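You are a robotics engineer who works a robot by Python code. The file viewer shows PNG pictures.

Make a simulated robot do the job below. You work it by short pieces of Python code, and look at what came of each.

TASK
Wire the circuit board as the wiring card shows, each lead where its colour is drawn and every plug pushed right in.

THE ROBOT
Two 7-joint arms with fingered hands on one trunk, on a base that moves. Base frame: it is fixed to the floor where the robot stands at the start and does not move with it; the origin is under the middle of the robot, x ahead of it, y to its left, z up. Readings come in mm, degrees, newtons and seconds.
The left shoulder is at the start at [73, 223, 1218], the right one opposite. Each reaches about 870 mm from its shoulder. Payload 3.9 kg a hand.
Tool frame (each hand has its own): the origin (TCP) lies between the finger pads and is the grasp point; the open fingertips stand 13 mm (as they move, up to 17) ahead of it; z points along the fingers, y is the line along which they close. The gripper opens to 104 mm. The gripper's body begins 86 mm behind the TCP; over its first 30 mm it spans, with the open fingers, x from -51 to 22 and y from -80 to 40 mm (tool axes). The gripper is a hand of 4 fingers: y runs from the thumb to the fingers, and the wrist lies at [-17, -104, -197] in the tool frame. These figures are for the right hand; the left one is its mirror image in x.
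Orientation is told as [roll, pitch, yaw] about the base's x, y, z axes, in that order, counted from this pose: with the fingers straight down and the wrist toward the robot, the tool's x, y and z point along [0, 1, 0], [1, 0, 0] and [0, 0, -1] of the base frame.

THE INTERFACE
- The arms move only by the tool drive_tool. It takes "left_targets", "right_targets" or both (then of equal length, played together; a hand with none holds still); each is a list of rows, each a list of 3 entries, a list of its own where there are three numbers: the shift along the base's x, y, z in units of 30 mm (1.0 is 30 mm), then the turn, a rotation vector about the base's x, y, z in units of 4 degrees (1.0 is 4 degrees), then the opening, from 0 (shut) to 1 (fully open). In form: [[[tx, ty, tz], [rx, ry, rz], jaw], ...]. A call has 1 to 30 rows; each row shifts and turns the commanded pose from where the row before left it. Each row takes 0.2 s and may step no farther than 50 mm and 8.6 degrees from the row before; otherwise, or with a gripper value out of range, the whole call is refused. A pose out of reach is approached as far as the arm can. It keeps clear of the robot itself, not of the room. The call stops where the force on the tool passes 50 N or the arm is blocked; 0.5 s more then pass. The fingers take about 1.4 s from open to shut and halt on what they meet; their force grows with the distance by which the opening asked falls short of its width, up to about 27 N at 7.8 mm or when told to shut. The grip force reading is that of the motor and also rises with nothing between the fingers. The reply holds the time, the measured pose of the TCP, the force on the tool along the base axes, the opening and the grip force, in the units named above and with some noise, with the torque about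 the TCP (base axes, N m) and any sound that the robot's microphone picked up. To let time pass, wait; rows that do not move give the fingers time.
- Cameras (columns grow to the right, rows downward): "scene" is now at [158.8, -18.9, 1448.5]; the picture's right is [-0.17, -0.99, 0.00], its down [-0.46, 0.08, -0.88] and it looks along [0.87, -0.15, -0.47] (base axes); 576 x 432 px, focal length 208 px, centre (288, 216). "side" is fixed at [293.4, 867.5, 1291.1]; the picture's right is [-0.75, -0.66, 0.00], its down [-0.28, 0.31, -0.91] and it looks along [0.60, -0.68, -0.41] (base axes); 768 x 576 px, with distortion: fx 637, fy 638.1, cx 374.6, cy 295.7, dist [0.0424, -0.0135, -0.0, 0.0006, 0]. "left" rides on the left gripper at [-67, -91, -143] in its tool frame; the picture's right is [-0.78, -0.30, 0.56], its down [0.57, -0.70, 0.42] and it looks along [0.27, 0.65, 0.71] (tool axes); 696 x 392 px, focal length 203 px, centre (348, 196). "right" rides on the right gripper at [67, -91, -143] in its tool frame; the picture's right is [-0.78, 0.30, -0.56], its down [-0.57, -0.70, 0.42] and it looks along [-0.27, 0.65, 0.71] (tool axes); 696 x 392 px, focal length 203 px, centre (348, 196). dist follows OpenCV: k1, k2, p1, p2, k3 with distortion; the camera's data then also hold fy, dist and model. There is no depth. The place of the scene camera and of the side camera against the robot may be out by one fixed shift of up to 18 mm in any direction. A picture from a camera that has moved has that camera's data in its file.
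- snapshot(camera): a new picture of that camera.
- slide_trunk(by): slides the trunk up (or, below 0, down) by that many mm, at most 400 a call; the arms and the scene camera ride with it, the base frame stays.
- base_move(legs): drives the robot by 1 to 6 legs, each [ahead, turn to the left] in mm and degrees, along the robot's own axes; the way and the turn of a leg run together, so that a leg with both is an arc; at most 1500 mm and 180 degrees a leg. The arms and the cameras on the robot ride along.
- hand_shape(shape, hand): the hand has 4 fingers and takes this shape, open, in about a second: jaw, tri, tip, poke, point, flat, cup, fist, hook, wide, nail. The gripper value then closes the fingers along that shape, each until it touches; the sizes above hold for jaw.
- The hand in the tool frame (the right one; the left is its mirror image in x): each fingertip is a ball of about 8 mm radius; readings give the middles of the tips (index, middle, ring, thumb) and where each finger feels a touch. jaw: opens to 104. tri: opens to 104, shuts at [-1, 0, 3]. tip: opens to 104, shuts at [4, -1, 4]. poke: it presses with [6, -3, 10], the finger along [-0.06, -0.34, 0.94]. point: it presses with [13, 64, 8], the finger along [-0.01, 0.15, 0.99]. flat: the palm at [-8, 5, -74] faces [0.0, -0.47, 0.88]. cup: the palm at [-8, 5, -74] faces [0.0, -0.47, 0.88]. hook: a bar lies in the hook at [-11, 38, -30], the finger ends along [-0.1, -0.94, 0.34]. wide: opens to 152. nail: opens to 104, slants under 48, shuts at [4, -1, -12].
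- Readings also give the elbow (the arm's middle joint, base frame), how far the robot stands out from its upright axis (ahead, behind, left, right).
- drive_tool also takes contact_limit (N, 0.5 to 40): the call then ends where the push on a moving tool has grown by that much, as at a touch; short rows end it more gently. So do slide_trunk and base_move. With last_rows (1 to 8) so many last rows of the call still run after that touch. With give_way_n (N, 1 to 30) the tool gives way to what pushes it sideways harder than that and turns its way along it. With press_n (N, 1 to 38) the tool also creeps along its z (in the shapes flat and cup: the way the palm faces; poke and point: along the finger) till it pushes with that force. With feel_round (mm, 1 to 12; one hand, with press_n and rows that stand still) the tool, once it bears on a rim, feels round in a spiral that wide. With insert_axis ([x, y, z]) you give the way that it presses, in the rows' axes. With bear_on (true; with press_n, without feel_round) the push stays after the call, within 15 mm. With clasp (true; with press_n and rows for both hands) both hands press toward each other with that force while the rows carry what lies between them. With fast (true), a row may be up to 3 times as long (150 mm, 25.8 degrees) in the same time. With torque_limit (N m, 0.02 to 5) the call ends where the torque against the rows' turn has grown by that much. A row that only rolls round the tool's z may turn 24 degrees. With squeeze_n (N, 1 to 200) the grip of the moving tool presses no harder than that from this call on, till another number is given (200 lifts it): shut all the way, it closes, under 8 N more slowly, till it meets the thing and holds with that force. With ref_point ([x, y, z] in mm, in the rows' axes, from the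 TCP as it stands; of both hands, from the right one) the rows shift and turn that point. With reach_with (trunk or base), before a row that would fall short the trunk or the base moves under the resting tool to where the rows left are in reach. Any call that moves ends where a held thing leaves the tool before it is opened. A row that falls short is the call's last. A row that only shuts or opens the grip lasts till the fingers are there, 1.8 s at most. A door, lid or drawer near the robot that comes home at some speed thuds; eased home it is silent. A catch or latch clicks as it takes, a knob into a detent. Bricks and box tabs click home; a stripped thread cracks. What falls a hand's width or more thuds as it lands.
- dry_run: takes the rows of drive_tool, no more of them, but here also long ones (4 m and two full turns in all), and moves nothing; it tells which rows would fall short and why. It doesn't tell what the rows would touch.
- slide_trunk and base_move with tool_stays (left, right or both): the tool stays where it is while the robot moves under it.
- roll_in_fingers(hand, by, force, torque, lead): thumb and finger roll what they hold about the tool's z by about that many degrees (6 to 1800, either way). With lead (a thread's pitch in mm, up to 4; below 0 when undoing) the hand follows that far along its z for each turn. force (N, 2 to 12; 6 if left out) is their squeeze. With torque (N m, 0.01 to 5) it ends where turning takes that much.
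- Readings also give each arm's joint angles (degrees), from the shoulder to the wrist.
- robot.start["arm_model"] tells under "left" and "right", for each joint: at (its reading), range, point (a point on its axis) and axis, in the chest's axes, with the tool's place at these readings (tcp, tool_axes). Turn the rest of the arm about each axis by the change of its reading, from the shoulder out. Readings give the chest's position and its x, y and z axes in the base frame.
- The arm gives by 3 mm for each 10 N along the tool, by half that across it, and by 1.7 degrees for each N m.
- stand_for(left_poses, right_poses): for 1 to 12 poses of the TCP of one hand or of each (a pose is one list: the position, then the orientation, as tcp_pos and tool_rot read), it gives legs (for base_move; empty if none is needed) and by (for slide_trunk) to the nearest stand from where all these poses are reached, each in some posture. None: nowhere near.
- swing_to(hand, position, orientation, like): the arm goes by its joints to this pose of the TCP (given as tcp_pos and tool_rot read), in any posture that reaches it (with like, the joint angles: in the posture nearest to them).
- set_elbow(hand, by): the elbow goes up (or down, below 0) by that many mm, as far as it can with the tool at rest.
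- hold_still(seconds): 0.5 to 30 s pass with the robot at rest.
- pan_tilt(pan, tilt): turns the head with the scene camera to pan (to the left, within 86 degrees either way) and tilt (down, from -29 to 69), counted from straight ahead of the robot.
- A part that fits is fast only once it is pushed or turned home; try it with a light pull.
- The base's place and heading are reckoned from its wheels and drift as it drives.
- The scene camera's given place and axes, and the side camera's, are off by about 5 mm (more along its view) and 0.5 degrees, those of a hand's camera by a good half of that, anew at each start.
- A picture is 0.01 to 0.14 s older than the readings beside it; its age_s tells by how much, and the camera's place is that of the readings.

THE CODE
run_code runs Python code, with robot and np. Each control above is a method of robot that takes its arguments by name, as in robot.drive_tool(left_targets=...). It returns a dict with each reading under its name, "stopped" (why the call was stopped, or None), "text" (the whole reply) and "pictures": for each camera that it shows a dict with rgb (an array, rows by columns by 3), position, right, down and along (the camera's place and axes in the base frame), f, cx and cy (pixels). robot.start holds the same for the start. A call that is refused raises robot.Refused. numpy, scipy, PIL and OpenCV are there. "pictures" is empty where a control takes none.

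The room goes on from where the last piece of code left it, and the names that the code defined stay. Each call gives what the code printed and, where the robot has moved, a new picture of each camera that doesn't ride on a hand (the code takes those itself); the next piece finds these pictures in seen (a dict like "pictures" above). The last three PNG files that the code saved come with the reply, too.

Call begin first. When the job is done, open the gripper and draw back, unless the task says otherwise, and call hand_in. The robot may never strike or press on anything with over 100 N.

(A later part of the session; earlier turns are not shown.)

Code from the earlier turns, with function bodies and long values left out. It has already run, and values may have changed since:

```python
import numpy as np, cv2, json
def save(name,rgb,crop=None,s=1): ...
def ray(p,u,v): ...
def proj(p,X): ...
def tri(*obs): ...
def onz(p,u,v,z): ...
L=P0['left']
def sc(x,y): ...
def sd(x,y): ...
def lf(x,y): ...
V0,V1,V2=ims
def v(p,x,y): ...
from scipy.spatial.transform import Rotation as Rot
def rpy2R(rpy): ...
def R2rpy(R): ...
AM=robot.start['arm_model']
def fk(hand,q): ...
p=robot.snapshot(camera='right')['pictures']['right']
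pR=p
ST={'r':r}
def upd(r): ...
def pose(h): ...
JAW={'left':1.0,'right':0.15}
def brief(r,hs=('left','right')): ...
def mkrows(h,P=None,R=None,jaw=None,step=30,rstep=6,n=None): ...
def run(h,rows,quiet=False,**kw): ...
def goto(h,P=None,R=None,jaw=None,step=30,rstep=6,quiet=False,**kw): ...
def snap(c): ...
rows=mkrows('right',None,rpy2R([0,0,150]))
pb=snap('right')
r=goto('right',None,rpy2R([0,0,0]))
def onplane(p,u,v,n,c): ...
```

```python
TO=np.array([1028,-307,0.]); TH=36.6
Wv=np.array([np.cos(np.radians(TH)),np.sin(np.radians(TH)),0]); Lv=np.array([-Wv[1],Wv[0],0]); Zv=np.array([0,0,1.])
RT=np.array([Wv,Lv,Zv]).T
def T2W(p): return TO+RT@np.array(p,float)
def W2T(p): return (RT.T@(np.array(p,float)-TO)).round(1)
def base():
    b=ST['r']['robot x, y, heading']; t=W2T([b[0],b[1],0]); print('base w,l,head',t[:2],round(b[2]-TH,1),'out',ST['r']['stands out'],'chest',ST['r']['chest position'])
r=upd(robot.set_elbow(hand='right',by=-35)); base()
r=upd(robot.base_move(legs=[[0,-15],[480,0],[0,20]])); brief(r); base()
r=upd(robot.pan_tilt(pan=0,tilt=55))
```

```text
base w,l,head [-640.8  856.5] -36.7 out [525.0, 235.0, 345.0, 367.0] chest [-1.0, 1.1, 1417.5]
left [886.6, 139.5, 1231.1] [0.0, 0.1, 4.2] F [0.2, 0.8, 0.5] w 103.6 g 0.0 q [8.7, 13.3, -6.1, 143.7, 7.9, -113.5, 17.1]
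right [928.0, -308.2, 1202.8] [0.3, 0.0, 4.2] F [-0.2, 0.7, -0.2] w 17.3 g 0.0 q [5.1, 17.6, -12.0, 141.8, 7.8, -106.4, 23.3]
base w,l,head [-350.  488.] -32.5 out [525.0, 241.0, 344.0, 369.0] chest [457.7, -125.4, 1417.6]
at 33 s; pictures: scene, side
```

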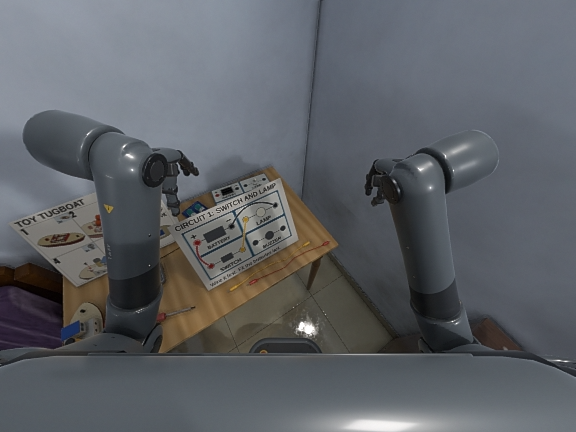

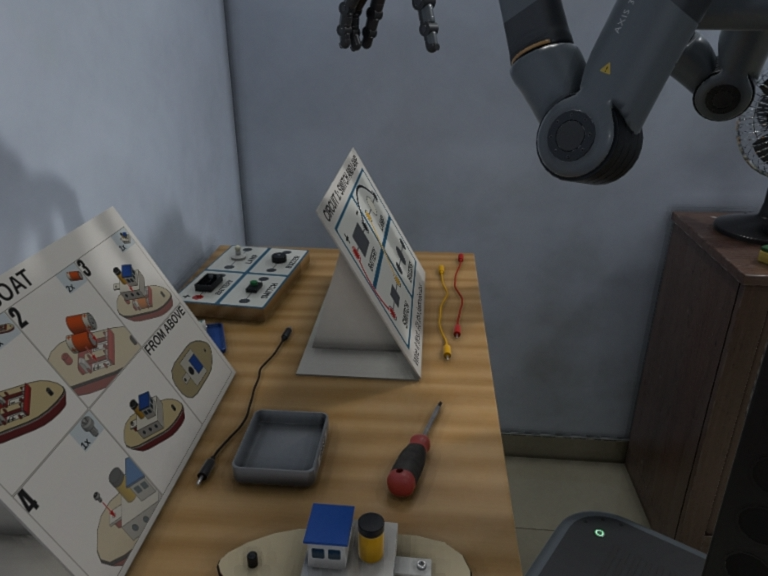

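```python
r=upd(robot.base_move(legs=[[190,0],[0,32.5]])); brief(r); base()
r=upd(robot.hand_shape(shape='tip',hand='left')); 
r=goto('left',jaw=0.15)
ps=snap('scene'); pl=snap('left'); pr=snap('right')
save('a.png',ps['rgb'],(140,100,440,340),4);save('b.png',pl['rgb'],None,2);save('c.png',pr['rgb'],None,2)
```

```text
left [853.6, 346.1, 1230.9] [0.0, -0.1, 37.7] F [-0.6, 0.0, -0.3] w 103.6 g 0.1 q [8.6, 13.3, -6.2, 143.7, 7.9, -113.5, 17.1]
right [1136.5, -5.1, 1203.3] [0.2, 0.0, 37.7] F [-0.3, 0.2, -0.3] w 17.3 g 0.1 q [5.1, 17.6, -12.0, 141.7, 7.8, -106.4, 23.3]
base w,l,head [-193.   383.2] 1.2 out [525.0, 235.0, 345.0, 368.0] chest [644.0, -112.9, 1416.7]
left [854.3, 345.5, 1230.5] [0.0, -0.1, 37.7] F [0.11, -0.02, 0.03] w 15.9 g 0.0 q [8.6, 13.3, -6.2, 143.7, 7.9, -113.5, 17.1]
at 40 s; pictures: scene, side, a.png, b.png, c.png
```

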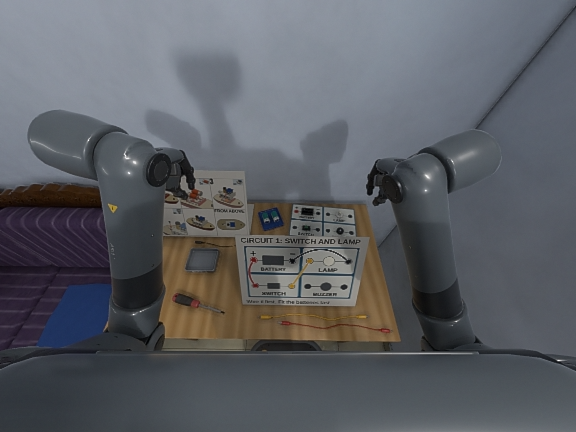

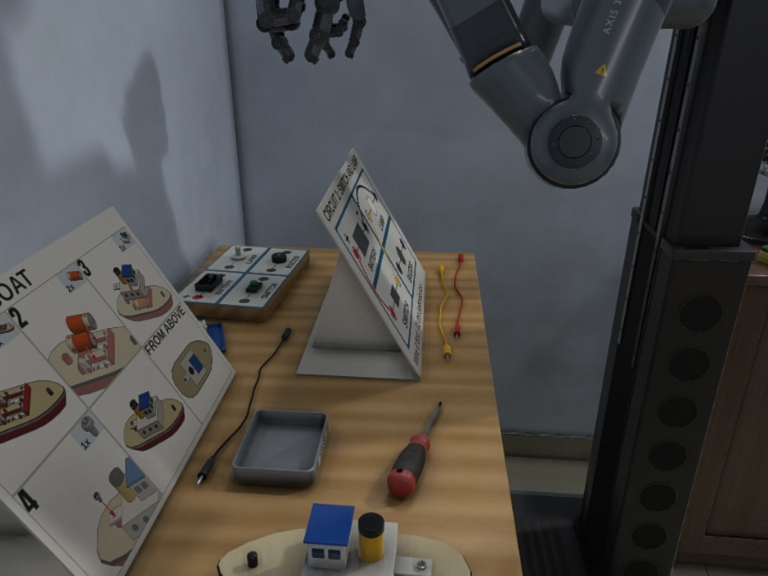

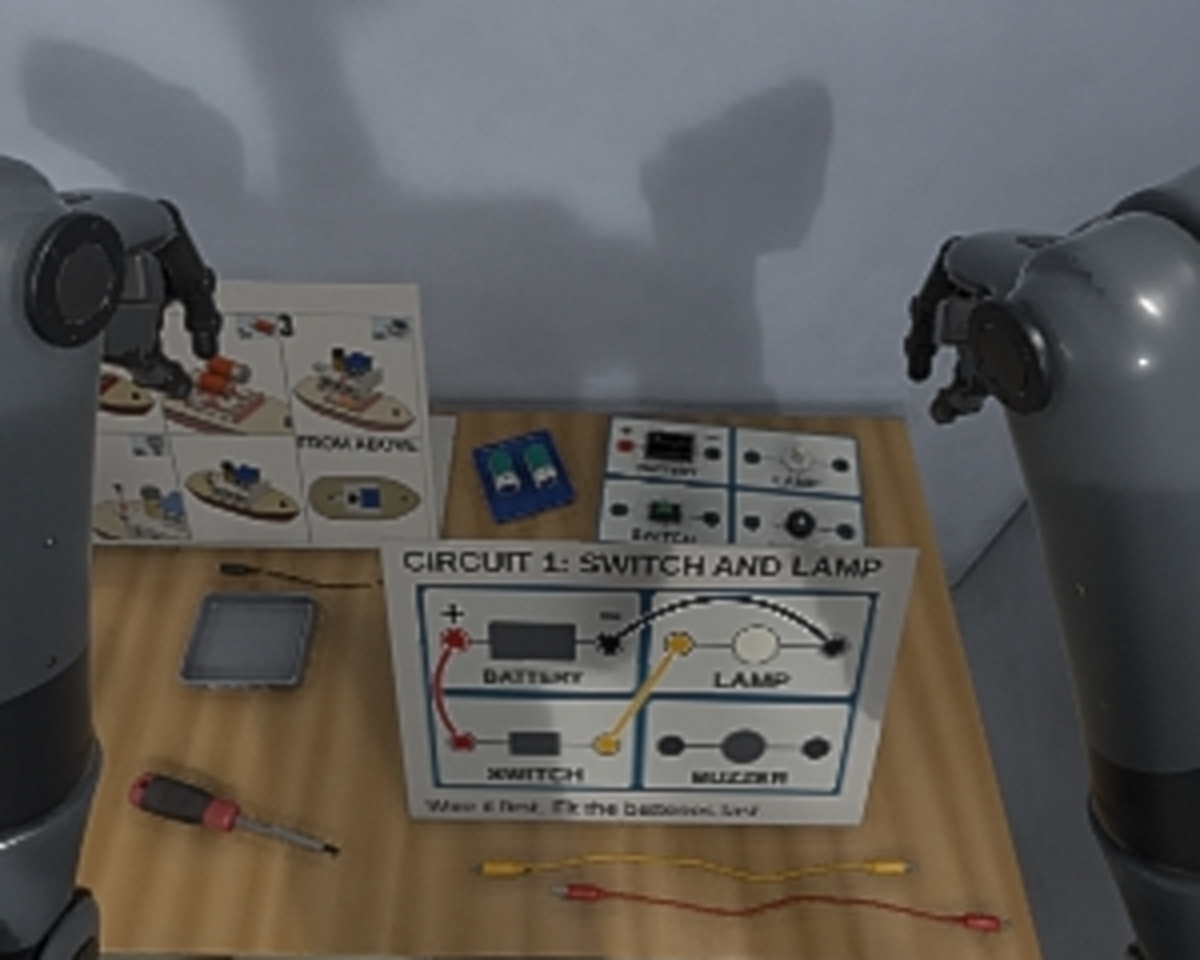

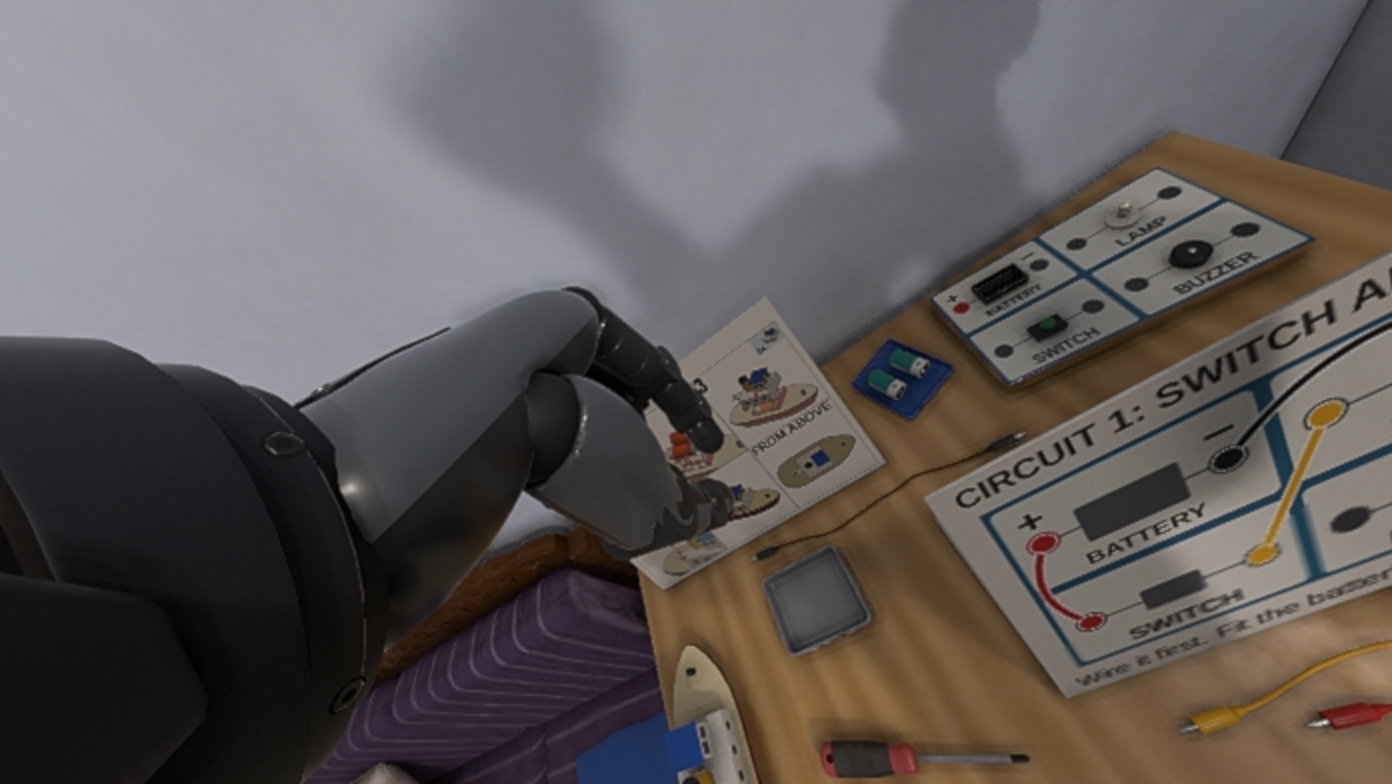

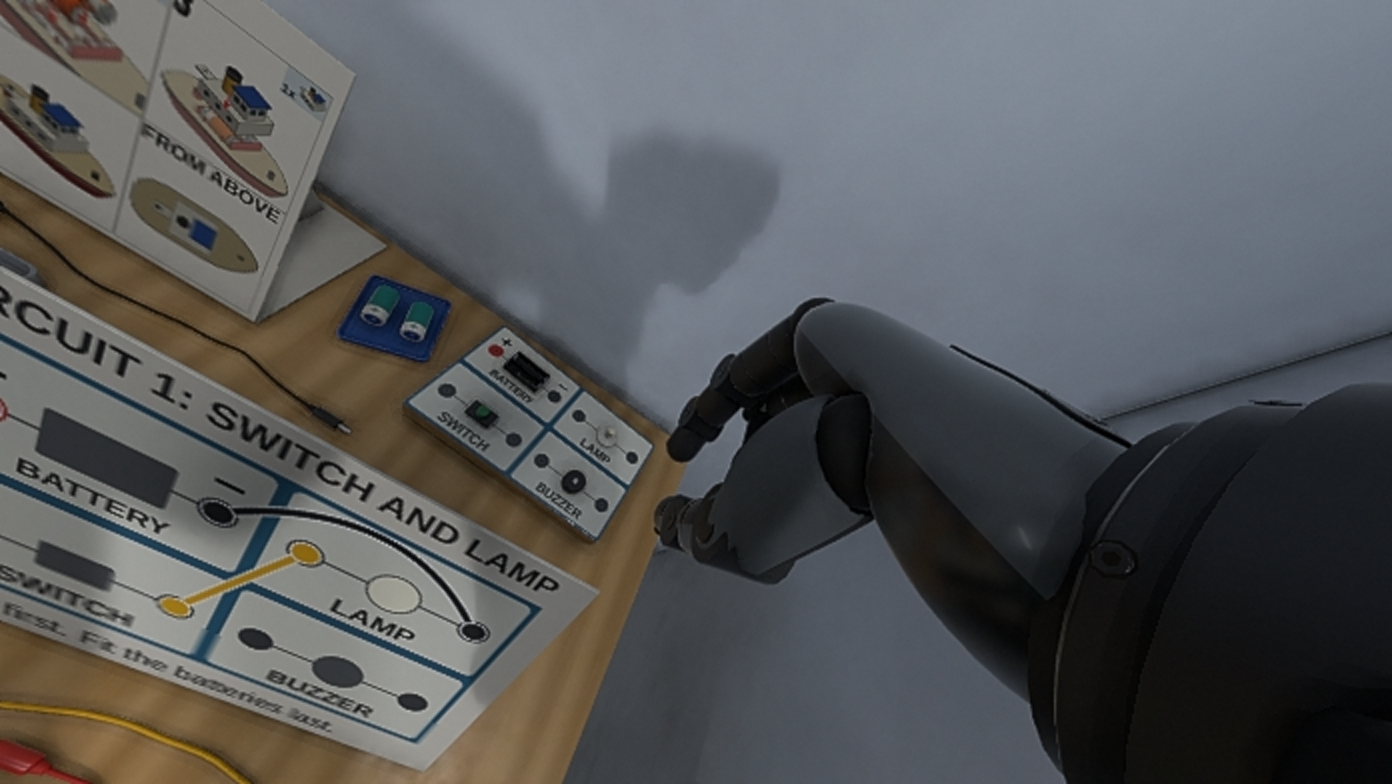

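```python
def h2(p,x,y,s=2): return (p,(x+.5)/s-.5,(y+.5)/s-.5)
def s4(x,y): return (ps,140+(x+.5)/4-.5,100+(y+.5)/4-.5)
def tt(name,*obs):
    X,e=tri(*obs); print(name,W2T(X),e); return W2T(X)
tt('bat+',h2(pl,961,308),h2(pr,496,351),s4(625,446))
tt('bat-',h2(pl,1039,264),h2(pr,554,396),s4(712,453))
tt('lampL',h2(pl,1077,243),h2(pr,579,415),s4(751,457))
tt('lampR',h2(pl,1169,192),h2(pr,632,457),s4(840,465))
tt('swL',h2(pl,1003,351),h2(pr,447,390),s4(619,510))
tt('swR',h2(pl,1093,306),h2(pr,513,440),s4(711,518))
tt('bzL',h2(pl,1136,284),h2(pr,541,461),s4(751,522))
tt('bzR',h2(pl,1245,229),h2(pr,601,505),s4(845,531))
tt('bFL',h2(pl,1010,385),h2(pr,405,404))
tt('bFR',h2(pl,1313,239),h2(pr,597,540))
tt('bBL',h2(pl,931,298),h2(pr,504,326))
tt('bBR',h2(pl,1157,168),h2(pr,655,443))
tt('blackR tip',h2(pl,1025,433),h2(pr,350,431))
tt('blackL',h2(pl,753,558),s4(215,569))
tt('tug TR',h2(pl,766,297),h2(pr,355,73),s4(417,284))
tt('tug BR',h2(pl,886,464),h2(pr,257,322))
tt('table BR',h2(pl,1170,131),s4(905,418))
tt('card TL',h2(pl,925,497),s4(380,541))
tt('card TR',h2(pr,599,592),s4(919,549))
tt('card BR',h2(pr,420,771),s4(862,823))
tt('card BL',h2(pl,1066,698),s4(411,818))
for n,q in dict(yL=(476,868),yLb=(527,868),yR=(918,867),yRb=(866,868),rL=(556,891),rR=(1012,924),FR=(1042,958),edge=(400,955)).items(): print(n,W2T(onz(*s4(*q),775)))
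```

```text
bat+ [511.7 356.1 805. ] [3.1, 8.8, 11.5]
bat- [500.2 255.6 810.5] [3.0, 8.5, 10.7]
lampL [495.8 210.9 811.3] [3.1, 7.7, 9.9]
lampR [487.4 109.9 810.2] [3.3, 7.5, 9.3]
swL [422.8 363.7 807. ] [2.8, 8.4, 10.3]
swR [411.8 262.8 810.9] [3.2, 8.6, 10.2]
bzL [407.7 218.7 811.1] [2.9, 8.9, 9.9]
bzR [398.3 118.6 812.7] [3.4, 7.7, 8.6]
bFL [382.1 384.3 789.1] [2.1, 2.1]
bFR [357.7  91.8 792.4] [1.7, 1.7]
bBL [554.2 369.9 795.8] [2.3, 2.3]
bBR [532.   79.6 796.3] [0.9, 0.9]
blackR tip [329.4 407.6 769.9] [1.3, 1.3]
blackL [324.6 770.3 861.2] [2.6, 2.6]
tug TR [ 532.8  565.4 1033.2] [6.1, 7.3, 13.2]
tug BR [382.4 563.6 764.3] [0.7, 0.7]
table BR [588.2   8.8 777.1] [5.9, 5.9]
card TL [ 241.5  551.2 1066.4] [1.5, 1.5]
card TR [ 237.8  155.  1075.5] [2.4, 2.4]
card BR [105.6 149.2 815.2] [2.4, 2.4]
card BL [103.9 553.  812. ] [0.4, 0.4]
yL [ 69.9 496.  775. ]
yLb [ 70.7 449.7 775. ]
yR [ 78.1  94.9 775. ]
yRb [ 76.4 142.3 775. ]
rL [ 52.5 422.6 775. ]
rR [ 33.9  22.  775. ]
FR [  8.5   3.1 775. ]
edge [7.000e-01 5.545e+02 7.750e+02]
at 40 s; pictures: none, as the robot has not moved
```

```python
from scipy.optimize import least_squares
ZT=765.
def chest(r=None):
    r=r or ST['r']; return np.array(r['chest position'],float),np.array(r['chest axes'],float).T
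def RTool(rpy): return RT@rpy2R(rpy)      # orientation given in table frame
def Trpy(R): return R2rpy(RT.T@R).round(1)
def spheres(h,q,ch=None):
    c,C=ch or chest()
    tcp,R,pts,axs,_=fk(h,q); m=1 if h=='right' else -1
    S=[]
    def cap(a,b,r,n,name):
        for t in np.linspace(0,1,n): S.append((a+(b-a)*t,r,name))
    cap(pts[1],pts[3],52,7,'upper'); cap(pts[3],pts[5],50,9,'fore')
    a6=axs[5]*(-1 if h=='left' else 1)
    cap(pts[5],pts[5]+a6*85,46,3,'housing'); cap(pts[5],pts[5]-a6*25,46,2,'wrist')
    T=lambda x,y,z: tcp+R@np.array([m*x,y,z])
    cap(pts[5],T(-17,-60,-137),46,3,'flange')
    cap(T(-15,-35,-110),T(-15,5,-95),36,2,'palm')
    S.append((T(67,-91,-143),22,'cam'))
    cap(T(10,30,-70),T(10,35,-35),12,3,'index'); cap(T(-35,30,-70),T(-35,25,-45),13,2,'ring');cap(T(0,-45,-80),T(0,-30,-25),14,3,'thumb')
    P=np.array([c+C@s[0] for s in S]); return (P-TO)@RT,np.array([s[1] for s in S]),[s[2] for s in S]
def sd_prism(P,poly,l0,l1):
    # poly in (w,z), convex
    poly=np.array(poly,float); Q=P[:,[0,2]]; dm=np.full(len(P),1e9); sg=[]
    for i in range(len(poly)):
        a=poly[i];b=poly[(i+1)%len(poly)];e=b-a
        t=np.clip((Q-a)@e/(e@e),0,1); dm=np.minimum(dm,np.linalg.norm(Q-a-np.outer(t,e),axis=1))
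        sg.append(e[0]*(Q-a)[:,1]-e[1]*(Q-a)[:,0])
    sg=np.array(sg); ins=(sg>=0).all(0)|(sg<=0).all(0); d2=np.where(ins,-dm,dm)
    dl=np.maximum(l0-P[:,1],P[:,1]-l1)
    return np.where((d2<0)&(dl<0),np.maximum(d2,dl),np.hypot(np.maximum(d2,0),np.maximum(dl,0)))
OBS={'card':([(108,ZT),(262,1035),(268,1030),(262,ZT)],125,560),
     'tug':([(380,ZT),(535,1035),(580,ZT)],560,1000),
     'table':([(0,680),(0,ZT),(600,ZT),(600,680)],0,1100),
     'board':([(355,ZT),(355,800),(556,800),(556,ZT)],78,386),
     'wall':([(600,0),(600,3000),(900,3000),(900,0)],-1000,3000),
     'wallR':([(-2000,0),(-2000,3000),(900,3000),(900,0)],-1000,-240)}
def clear(h,q,ch=None):
    P,rad,nm=spheres(h,q,ch); out={}
    for k,o in OBS.items():
        d=sd_prism(P,*o)-rad; i=d.argmin(); out[k]=(round(float(d[i])),nm[i])
    return out
def clr(h):
    c=clear(h,ST['r'][h+'_joint angles']); print(h,'T',W2T(pose(h)[0]),Trpy(pose(h)[1]),{k:v for k,v in c.items() if v[0]<120})
def ik(h,Pw,Rw,q0,ch=None,reg=0.05,qref=None):
    c,C=ch or chest(); Pc=C.T@(np.array(Pw)-c); Rc=C.T@Rw; rg=np.array(AM[h]['range']); qref=np.array(q0 if qref is None else qref,float)
    def f(q):
        t,R,*_=fk(h,q); return np.r_[t-Pc,np.degrees(Rot.from_matrix(R@Rc.T).as_rotvec())*4,reg*(q-qref)]
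    s=least_squares(f,np.clip(q0,rg[:,0]+.1,rg[:,1]-.1),bounds=(rg[:,0],rg[:,1]),max_nfev=40)
    return s.x,float(np.linalg.norm(s.fun[:6]))
def predict(h,wps,q0=None,n=6,ch=None,start=None):
    q=np.array(ST['r'][h+'_joint angles'] if q0 is None else q0,float); p0,Ra=start or pose(h)
    for Pt,Rw in wps:
        Pw=T2W(Pt); rv=Rot.from_matrix(Rw@Ra.T).as_rotvec(); worst={};em=0
        for t in np.linspace(0,1,n+1)[1:]:
            q,e=ik(h,p0+(Pw-p0)*t,Rot.from_rotvec(rv*t).as_matrix()@Ra,q,ch); em=max(em,e)
            for k,vv in clear(h,q,ch).items():
                if k not in worst or vv[0]<worst[k][0]: worst[k]=vv
        print('->',Pt,'err',round(em,1),'q',q.round(0),{k:vv for k,vv in worst.items() if vv[0]<80}); p0,Ra=Pw,Rw
    return q
for h in ('left','right'):
    clr(h); t,R,*_=fk(h,ST['r'][h+'_joint angles']); c,C=chest(); print(c+C@t-pose(h)[0])
    P,rad,nm=spheres(h,ST['r'][h+'_joint angles'])
    im=ps['rgb'].copy() if h=='left' else im
    if h=='left': im=cv2.resize(im,None,fx=2,fy=2)
    for X,rr in zip(P,rad):
        Xw=T2W(X); z=(Xw-ps['position'])@ps['along']
        if z>60:
            u=proj(ps,Xw); cv2.circle(im,(int(u[0]*2),int(u[1]*2)),int(rr/z*ps['f']*2),(255,255,0),1)
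save('a.png',im)
d=robot.dry_run(right_targets=[[[0,0,-3],[0,0,0],0.15]]); print(d.keys(),d['text'])
```

```text
left T [ 249.6  627.4 1230.5] [ 0.  -0.1  1.1] {}
[-0.86114959 -0.78527223  0.68894175]
right T [ 267.   178.7 1202.6] [0.3 0.  1.1] {}
[-0.68984107 -0.58323304  0.35964667]
dict_keys(['stopped', 'text', 'every row is in reach', 'right fingertips at the last pose, as now bent (base frame)', 'pictures']) every row is in reach
right fingertips at the last pose, as now bent (base frame): [[1143.0, 11.0, 1109.0], [1140.0, -16.0, 1159.0], [1149.0, -33.0, 1167.0], [1123.0, -15.0, 1110.0]]
at 40 s; pictures: scene, side, a.png
```

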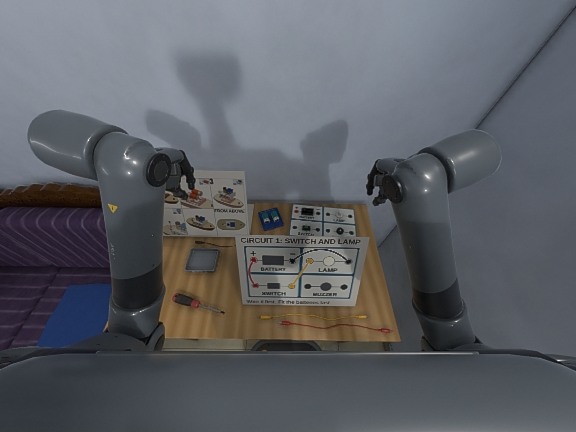

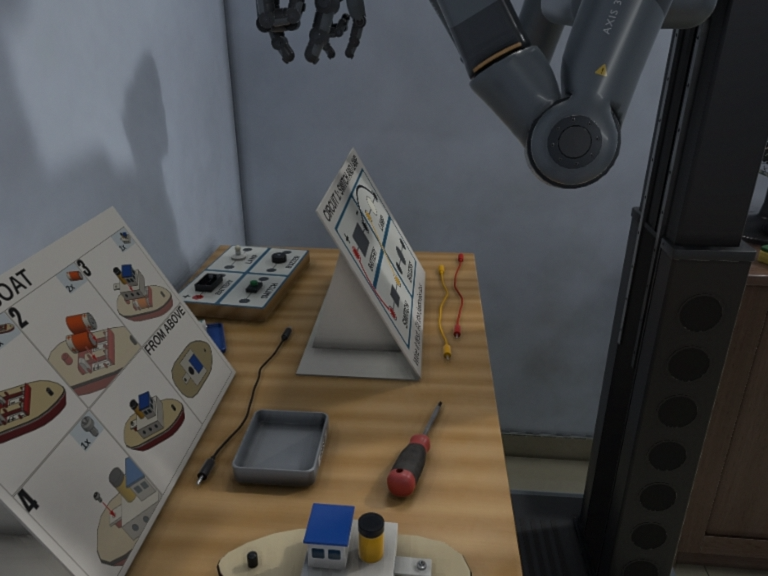

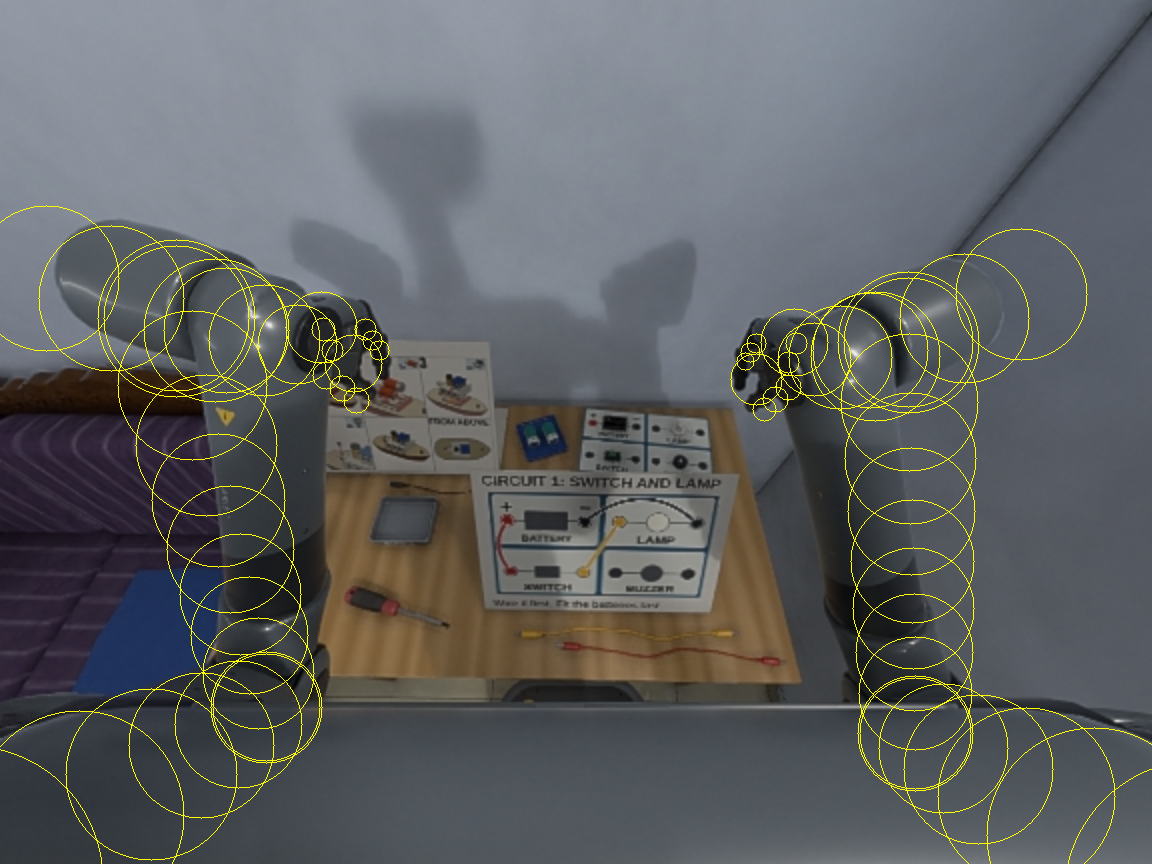

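```python
R_=RTool([0,0,0])
predict('right',[([240,100,1110],R_),([150,40,1020],R_),([70,10,900],R_)])
def trows(h,wps,step=25,rstep=6,jaw=None):
    p0,Ra=pose(h); rows=[]; j=JAW[h] if jaw is None else jaw
    for Pt,Rw in wps:
        Pw=T2W(Pt) if Pt is not None else p0; Rw=Ra if Rw is None else Rw
        dp=Pw-p0; rv=np.degrees(Rot.from_matrix(Rw@Ra.T).as_rotvec())
        n=max(1,int(np.ceil(max(np.linalg.norm(dp)/step,np.linalg.norm(rv)/rstep))))
        rows+=[[list(map(float,dp/n/30)),list(map(float,rv/n/4)),float(j)] for _ in range(n)]
        p0,Ra=Pw,Rw
    return rows
def dry(h,wps):
    print(robot.dry_run(**{h+'_targets':trows(h,wps,step=60,rstep=15)})['text'].split('\n'+h+' fingertips')[0])
def go(h,Pt,Rw=None,jaw=None,step=25,rstep=6,show=True,**kw):
    r=run(h,trows(h,[(Pt,Rw)],step,rstep,jaw),quiet=not show,**kw); 
    if show: clr(h)
    return r
dry('right',[([240,100,1110],R_),([150,40,1020],R_),([70,10,900],R_)])
```

```text
-> [240, 100, 1110] err 0.0 q [-16.  18.  -3. 139.  11. -85.  13.] {}
-> [150, 40, 1020] err 0.0 q [-40.  15.   4. 138.  19. -62.  -1.] {'card': (73, 'index')}
-> [70, 10, 900] err 0.0 q [-50.  14.   4. 123.  27. -38. -14.] {}
every row is in reach
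at 40 s; pictures: scene, side
```

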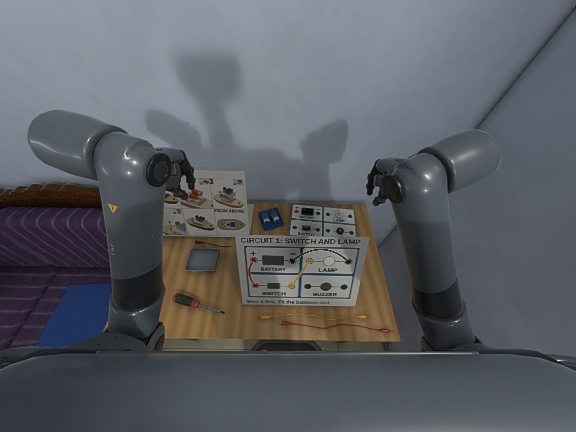

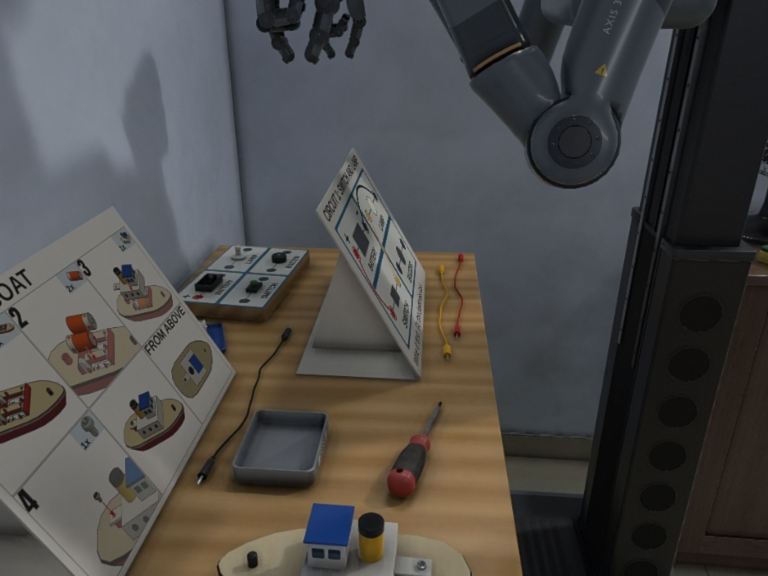

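```python
VIEWS=[]
def view(h,name=None,crop=None,s=2):
    r=robot.snapshot(camera=h); p=r['pictures'][h]; p=dict(p); p['hand']=h
    if h in('left','right'): p['tcp'],p['R']=pose(h)
    VIEWS.append(p)
    if name: save(name,p['rgb'],crop,s)
    print('view',len(VIEWS)-1,h,W2T(p['position']))
    return p
go('right',[240,100,1110],R_); view('right')
go('right',[150,40,1020],R_); view('right','a.png')
go('right',[70,10,900],R_); view('right','b.png')
go('right',[40,-10,830],RTool([-25,0,0])); view('right','c.png')
print(ST['r']['right_elbow'],ST['r']['chest position'])
```

```text
right [1161.7, -84.0, 1110.0] [-0.1, -0.1, 36.8] F [-0.4, 0.2, -0.4] w 17.3 g 0.0 q [-15.9, 18.4, -2.5, 139.5, 11.8, -84.9, 12.6]
right T [ 240.3   99.3 1110. ] [-0.1 -0.1  0.2] {'card': (100, 'index')}
view 0 right [ 149.5  165.5 1250.7]
right [1123.8, -186.8, 1019.9] [-0.2, 0.0, 36.4] F [-0.7, 0.5, -0.3] w 17.3 g 0.0 q [-40.2, 15.7, 4.0, 138.4, 18.6, -61.9, 0.0]
right T [ 148.6   39.4 1019.9] [-0.2  0.  -0.2] {'card': (97, 'index')}
view 1 right [  60.6  105.9 1162.3]
right [1078.1, -253.9, 899.6] [0.3, 0.0, 36.5] F [-0.3, -0.5, 0.1] w 17.3 g 0.1 q [-50.2, 14.3, 3.3, 122.8, 27.0, -38.3, -13.2]
right T [ 71.9  12.8 899.6] [ 0.3  0.  -0.1] {'wallR': (106, 'housing')}
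view 2 right [ -17.4   78.  1043.3]
right [1066.6, -292.1, 829.3] [-25.1, 0.0, 36.5] F [-0.5, 0.2, 0.3] w 17.3 g 0.1 q [-48.1, -5.4, 2.5, 102.9, -22.1, -16.0, -5.4]
right T [ 39.9 -11.1 829.3] [-25.1   0.   -0.1] {'table': (74, 'thumb')}
view 3 right [-49.7 109.8 930.1]
[650.6, -326.8, 1197.7] [642.6, -114.5, 1417.4]
at 47 s; pictures: scene, side, a.png, b.png, c.png
```

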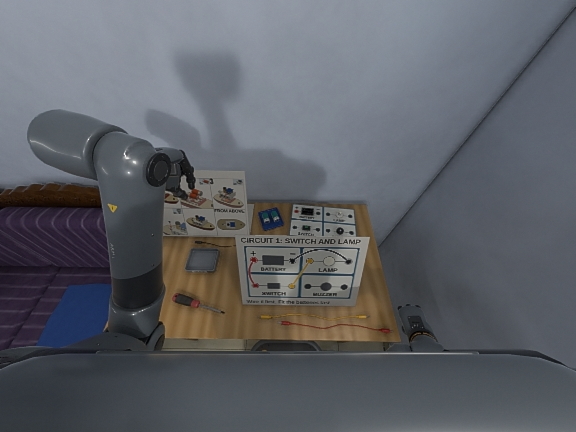

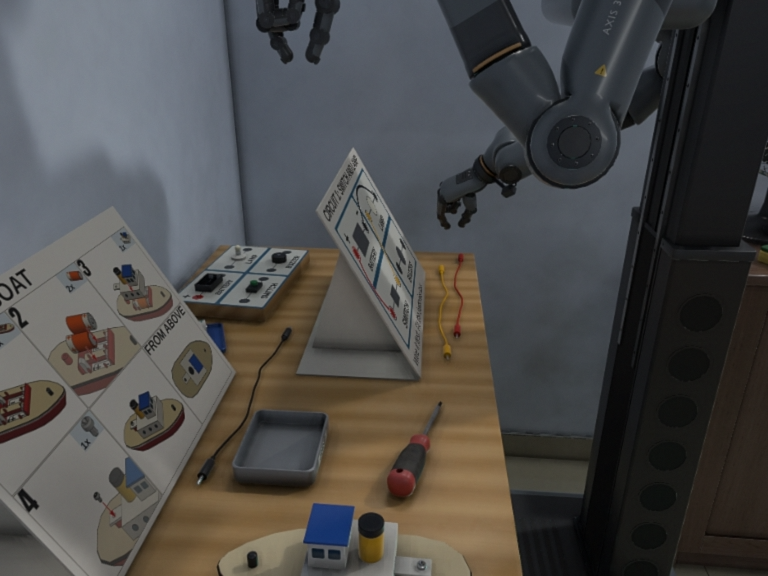

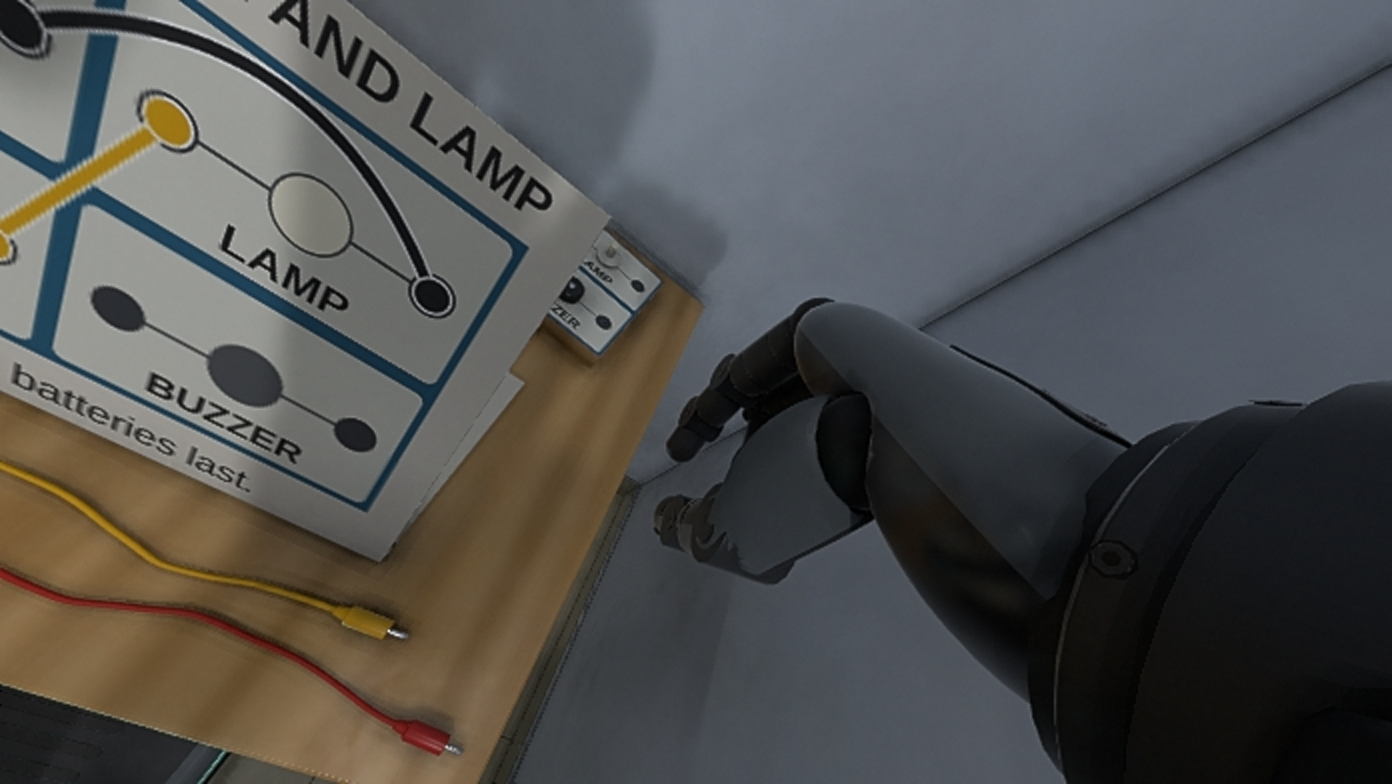

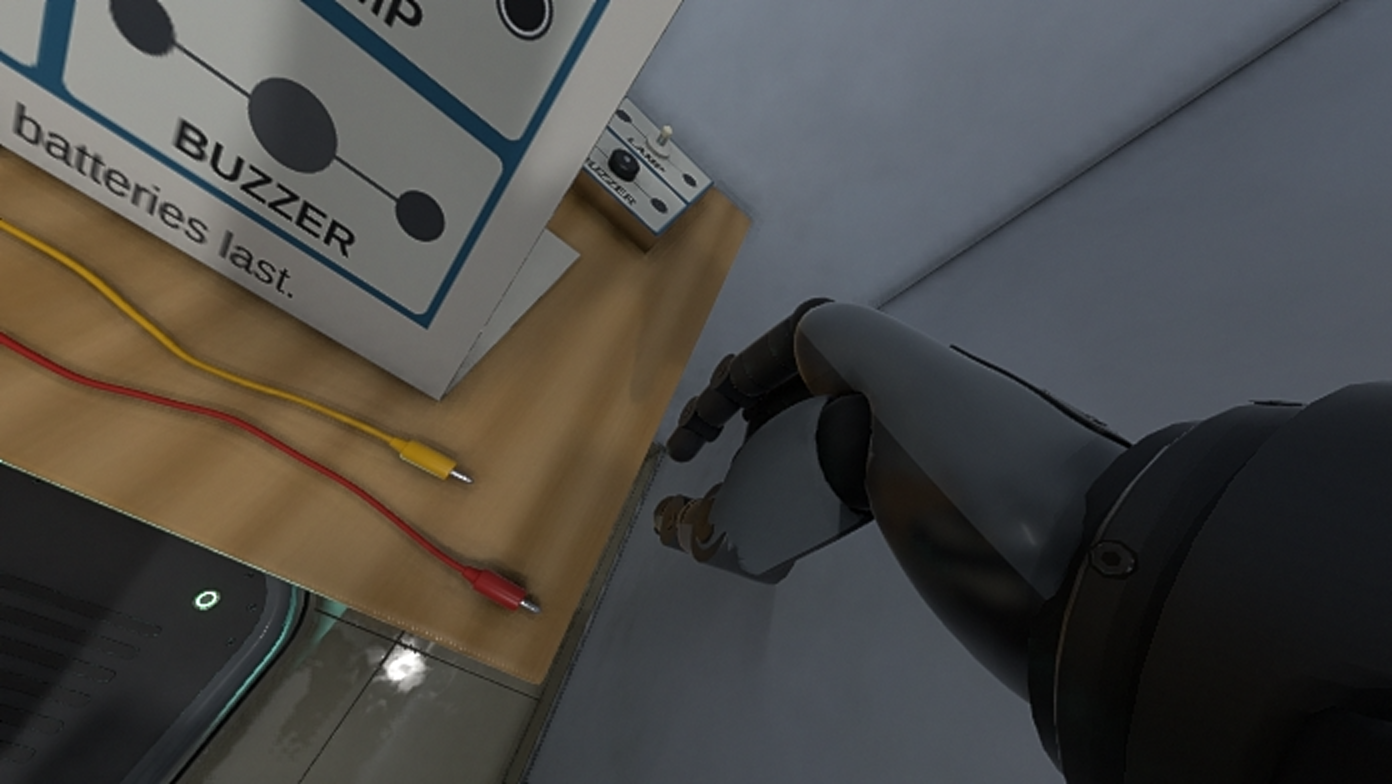

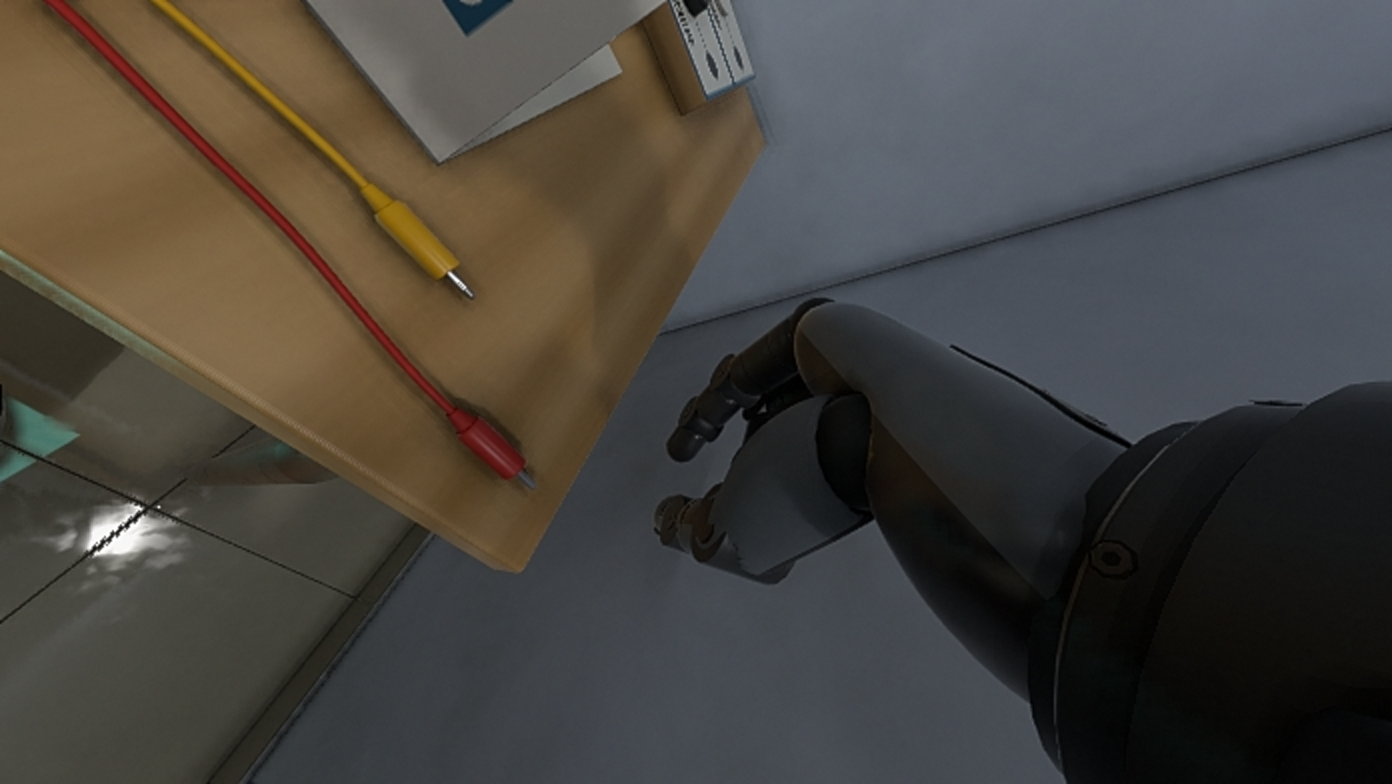

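```python
V=VIEWS
tt('y tip',h2(V[1],409,637),h2(V[2],472,482),h2(V[3],474,298))
tt('y front',h2(V[1],389,629),h2(V[2],452,472),h2(V[3],448,272))
tt('y rear',h2(V[1],347,617),h2(V[2],405,449),h2(V[3],386,208))
tt('y relief',h2(V[1],333,610),h2(V[2],390,441),h2(V[3],366,186))
tt('r tip',h2(V[1],463,752),h2(V[2],540,610),h2(V[3],536,488))
tt('card BR',h2(V[1],381,562),h2(V[2],441,401),h2(V[3],440,163))
tt('card base rear',h2(V[1],524,382),h2(V[2],580,256),h2(V[3],622,71))
tt('table BR',h2(V[1],705,301),h2(V[2],751,220),h2(V[3],766,146))
tt('table FR',h2(V[2],540,683),h2(V[3],523,570))
tt('board FR',h2(V[1],599,357),h2(V[2],657,235),h2(V[3],709,98),h2(pr,597,540))
tt('card TR',h2(V[1],611,219),h2(pr,599,592))
save('a.png',V[3]['rgb'],(165,75,285,260),6)
save('b.png',V[0]['rgb'],None,2)
```

```text
y tip [ 66.   87.2 760.9] [1.4, 1.5, 0.5]
y front [ 65.8 100.9 759.9] [0.5, 0.8, 0.4]
y rear [ 63.  128.8 763.2] [1.1, 1.2, 0.7]
y relief [ 63.5 138.  762.4] [0.3, 0.9, 0.6]
r tip [ 20.2  11.8 761.7] [0.5, 1.6, 1.1]
card BR [ 99.8 134.2 760.7] [0.9, 1.2, 0.8]
card base rear [293.2 136.7 759.3] [0.4, 0.5, 0.5]
table BR [610.2  -4.5 751.5] [2.2, 2.0, 4.2]
table FR [-10.1  -8.1 757.2] [0.5, 0.5]
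board FR [356.3  90.6 789.5] [2.1, 1.5, 0.3, 0.7]
card TR [ 249.3  134.9 1023.6] [0.4, 0.4]
at 47 s; pictures: a.png, b.png
```

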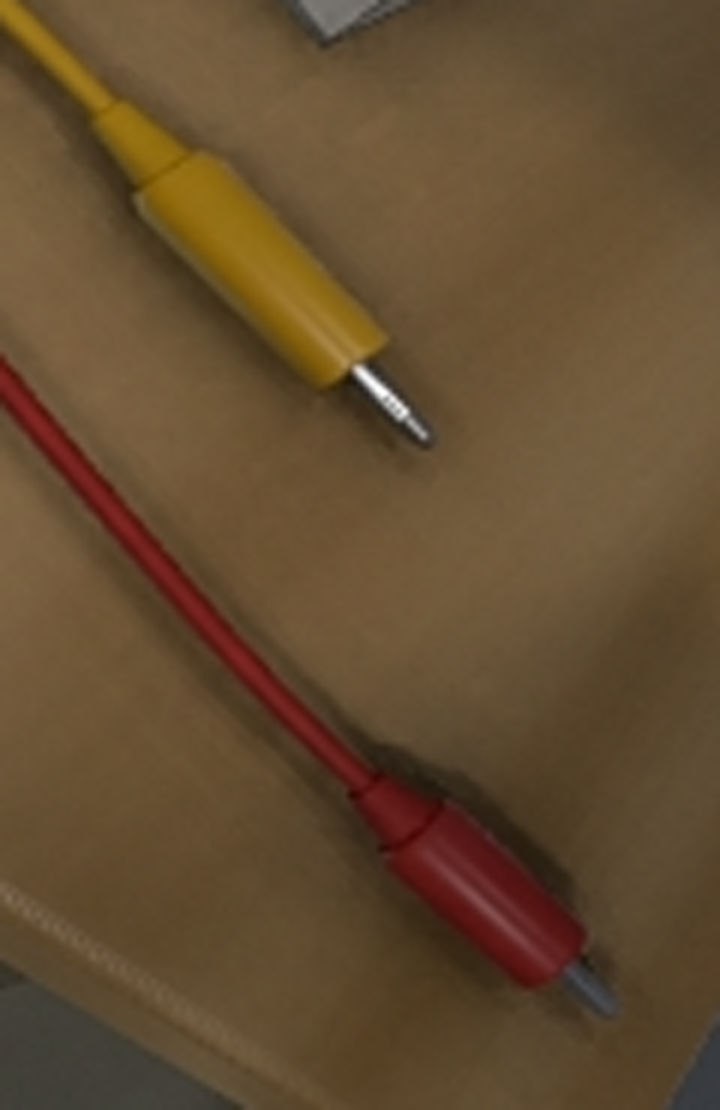

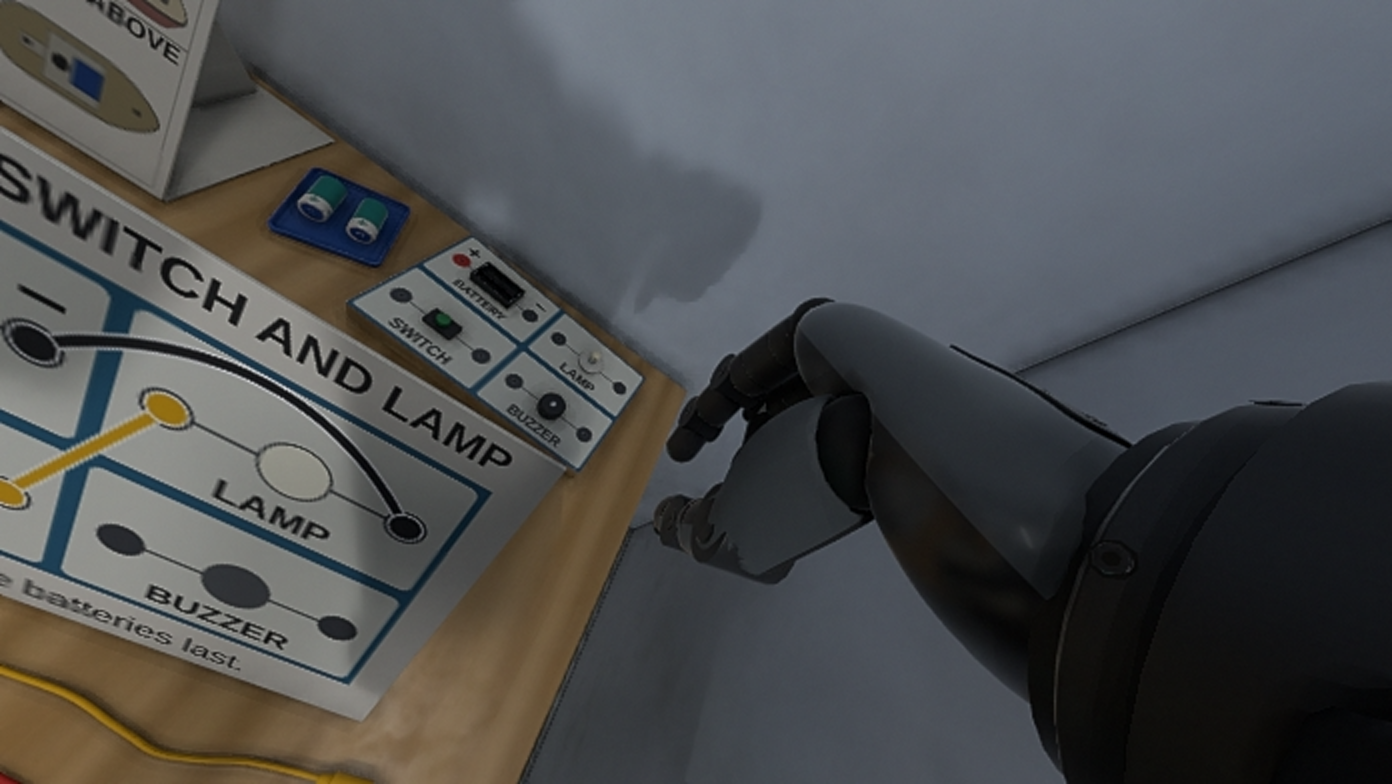

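```python
ZT=757.
OBS={'card':([(98,ZT),(249,1026),(256,1024),(250,ZT)],132,556),
     'cardbase':([(98,ZT),(98,761),(295,761),(295,ZT)],132,556),
     'tug':([(378,ZT),(530,1026),(580,ZT)],560,1000),
     'table':([(-10,680),(-10,ZT),(610,ZT),(610,680)],-8,1100),
     'board':([(355,ZT),(355,791),(556,791),(556,ZT)],78,386),
     'wall':([(615,0),(615,3000),(900,3000),(900,0)],-1000,3000),
     'wallR':([(-2000,0),(-2000,3000),(900,3000),(900,0)],-1000,-240)}
go('right',[70,10,900],R_,show=False);go('right',[150,40,1020],R_,show=False);go('right',[240,100,1130],R_,show=False)
dry('right',[([330,300,1170],RTool([0,0,0]))]); 
go('right',[330,300,1170],RTool([0,0,0]))
Rl=RTool([0,-25,-75]); dry('left',[([330,430,1200],Rl)]); predict('left',[([330,430,1200],Rl)])
```

```text
every row is in reach
right [1112.0, 129.5, 1167.0] [0.3, -0.2, 36.6] F [-0.1, 0.1, -1.0] w 17.3 g 0.1 q [22.1, 25.6, -35.7, 124.9, 7.7, -98.8, 49.6]
right T [ 327.7  300.3 1167. ] [ 0.3 -0.2 -0. ] {}
every row is in reach
-> [330, 430, 1200] err 0.0 q [ 19.   6.  -3. 116.  61. -92. -40.] {}
at 54 s; pictures: scene, side
```

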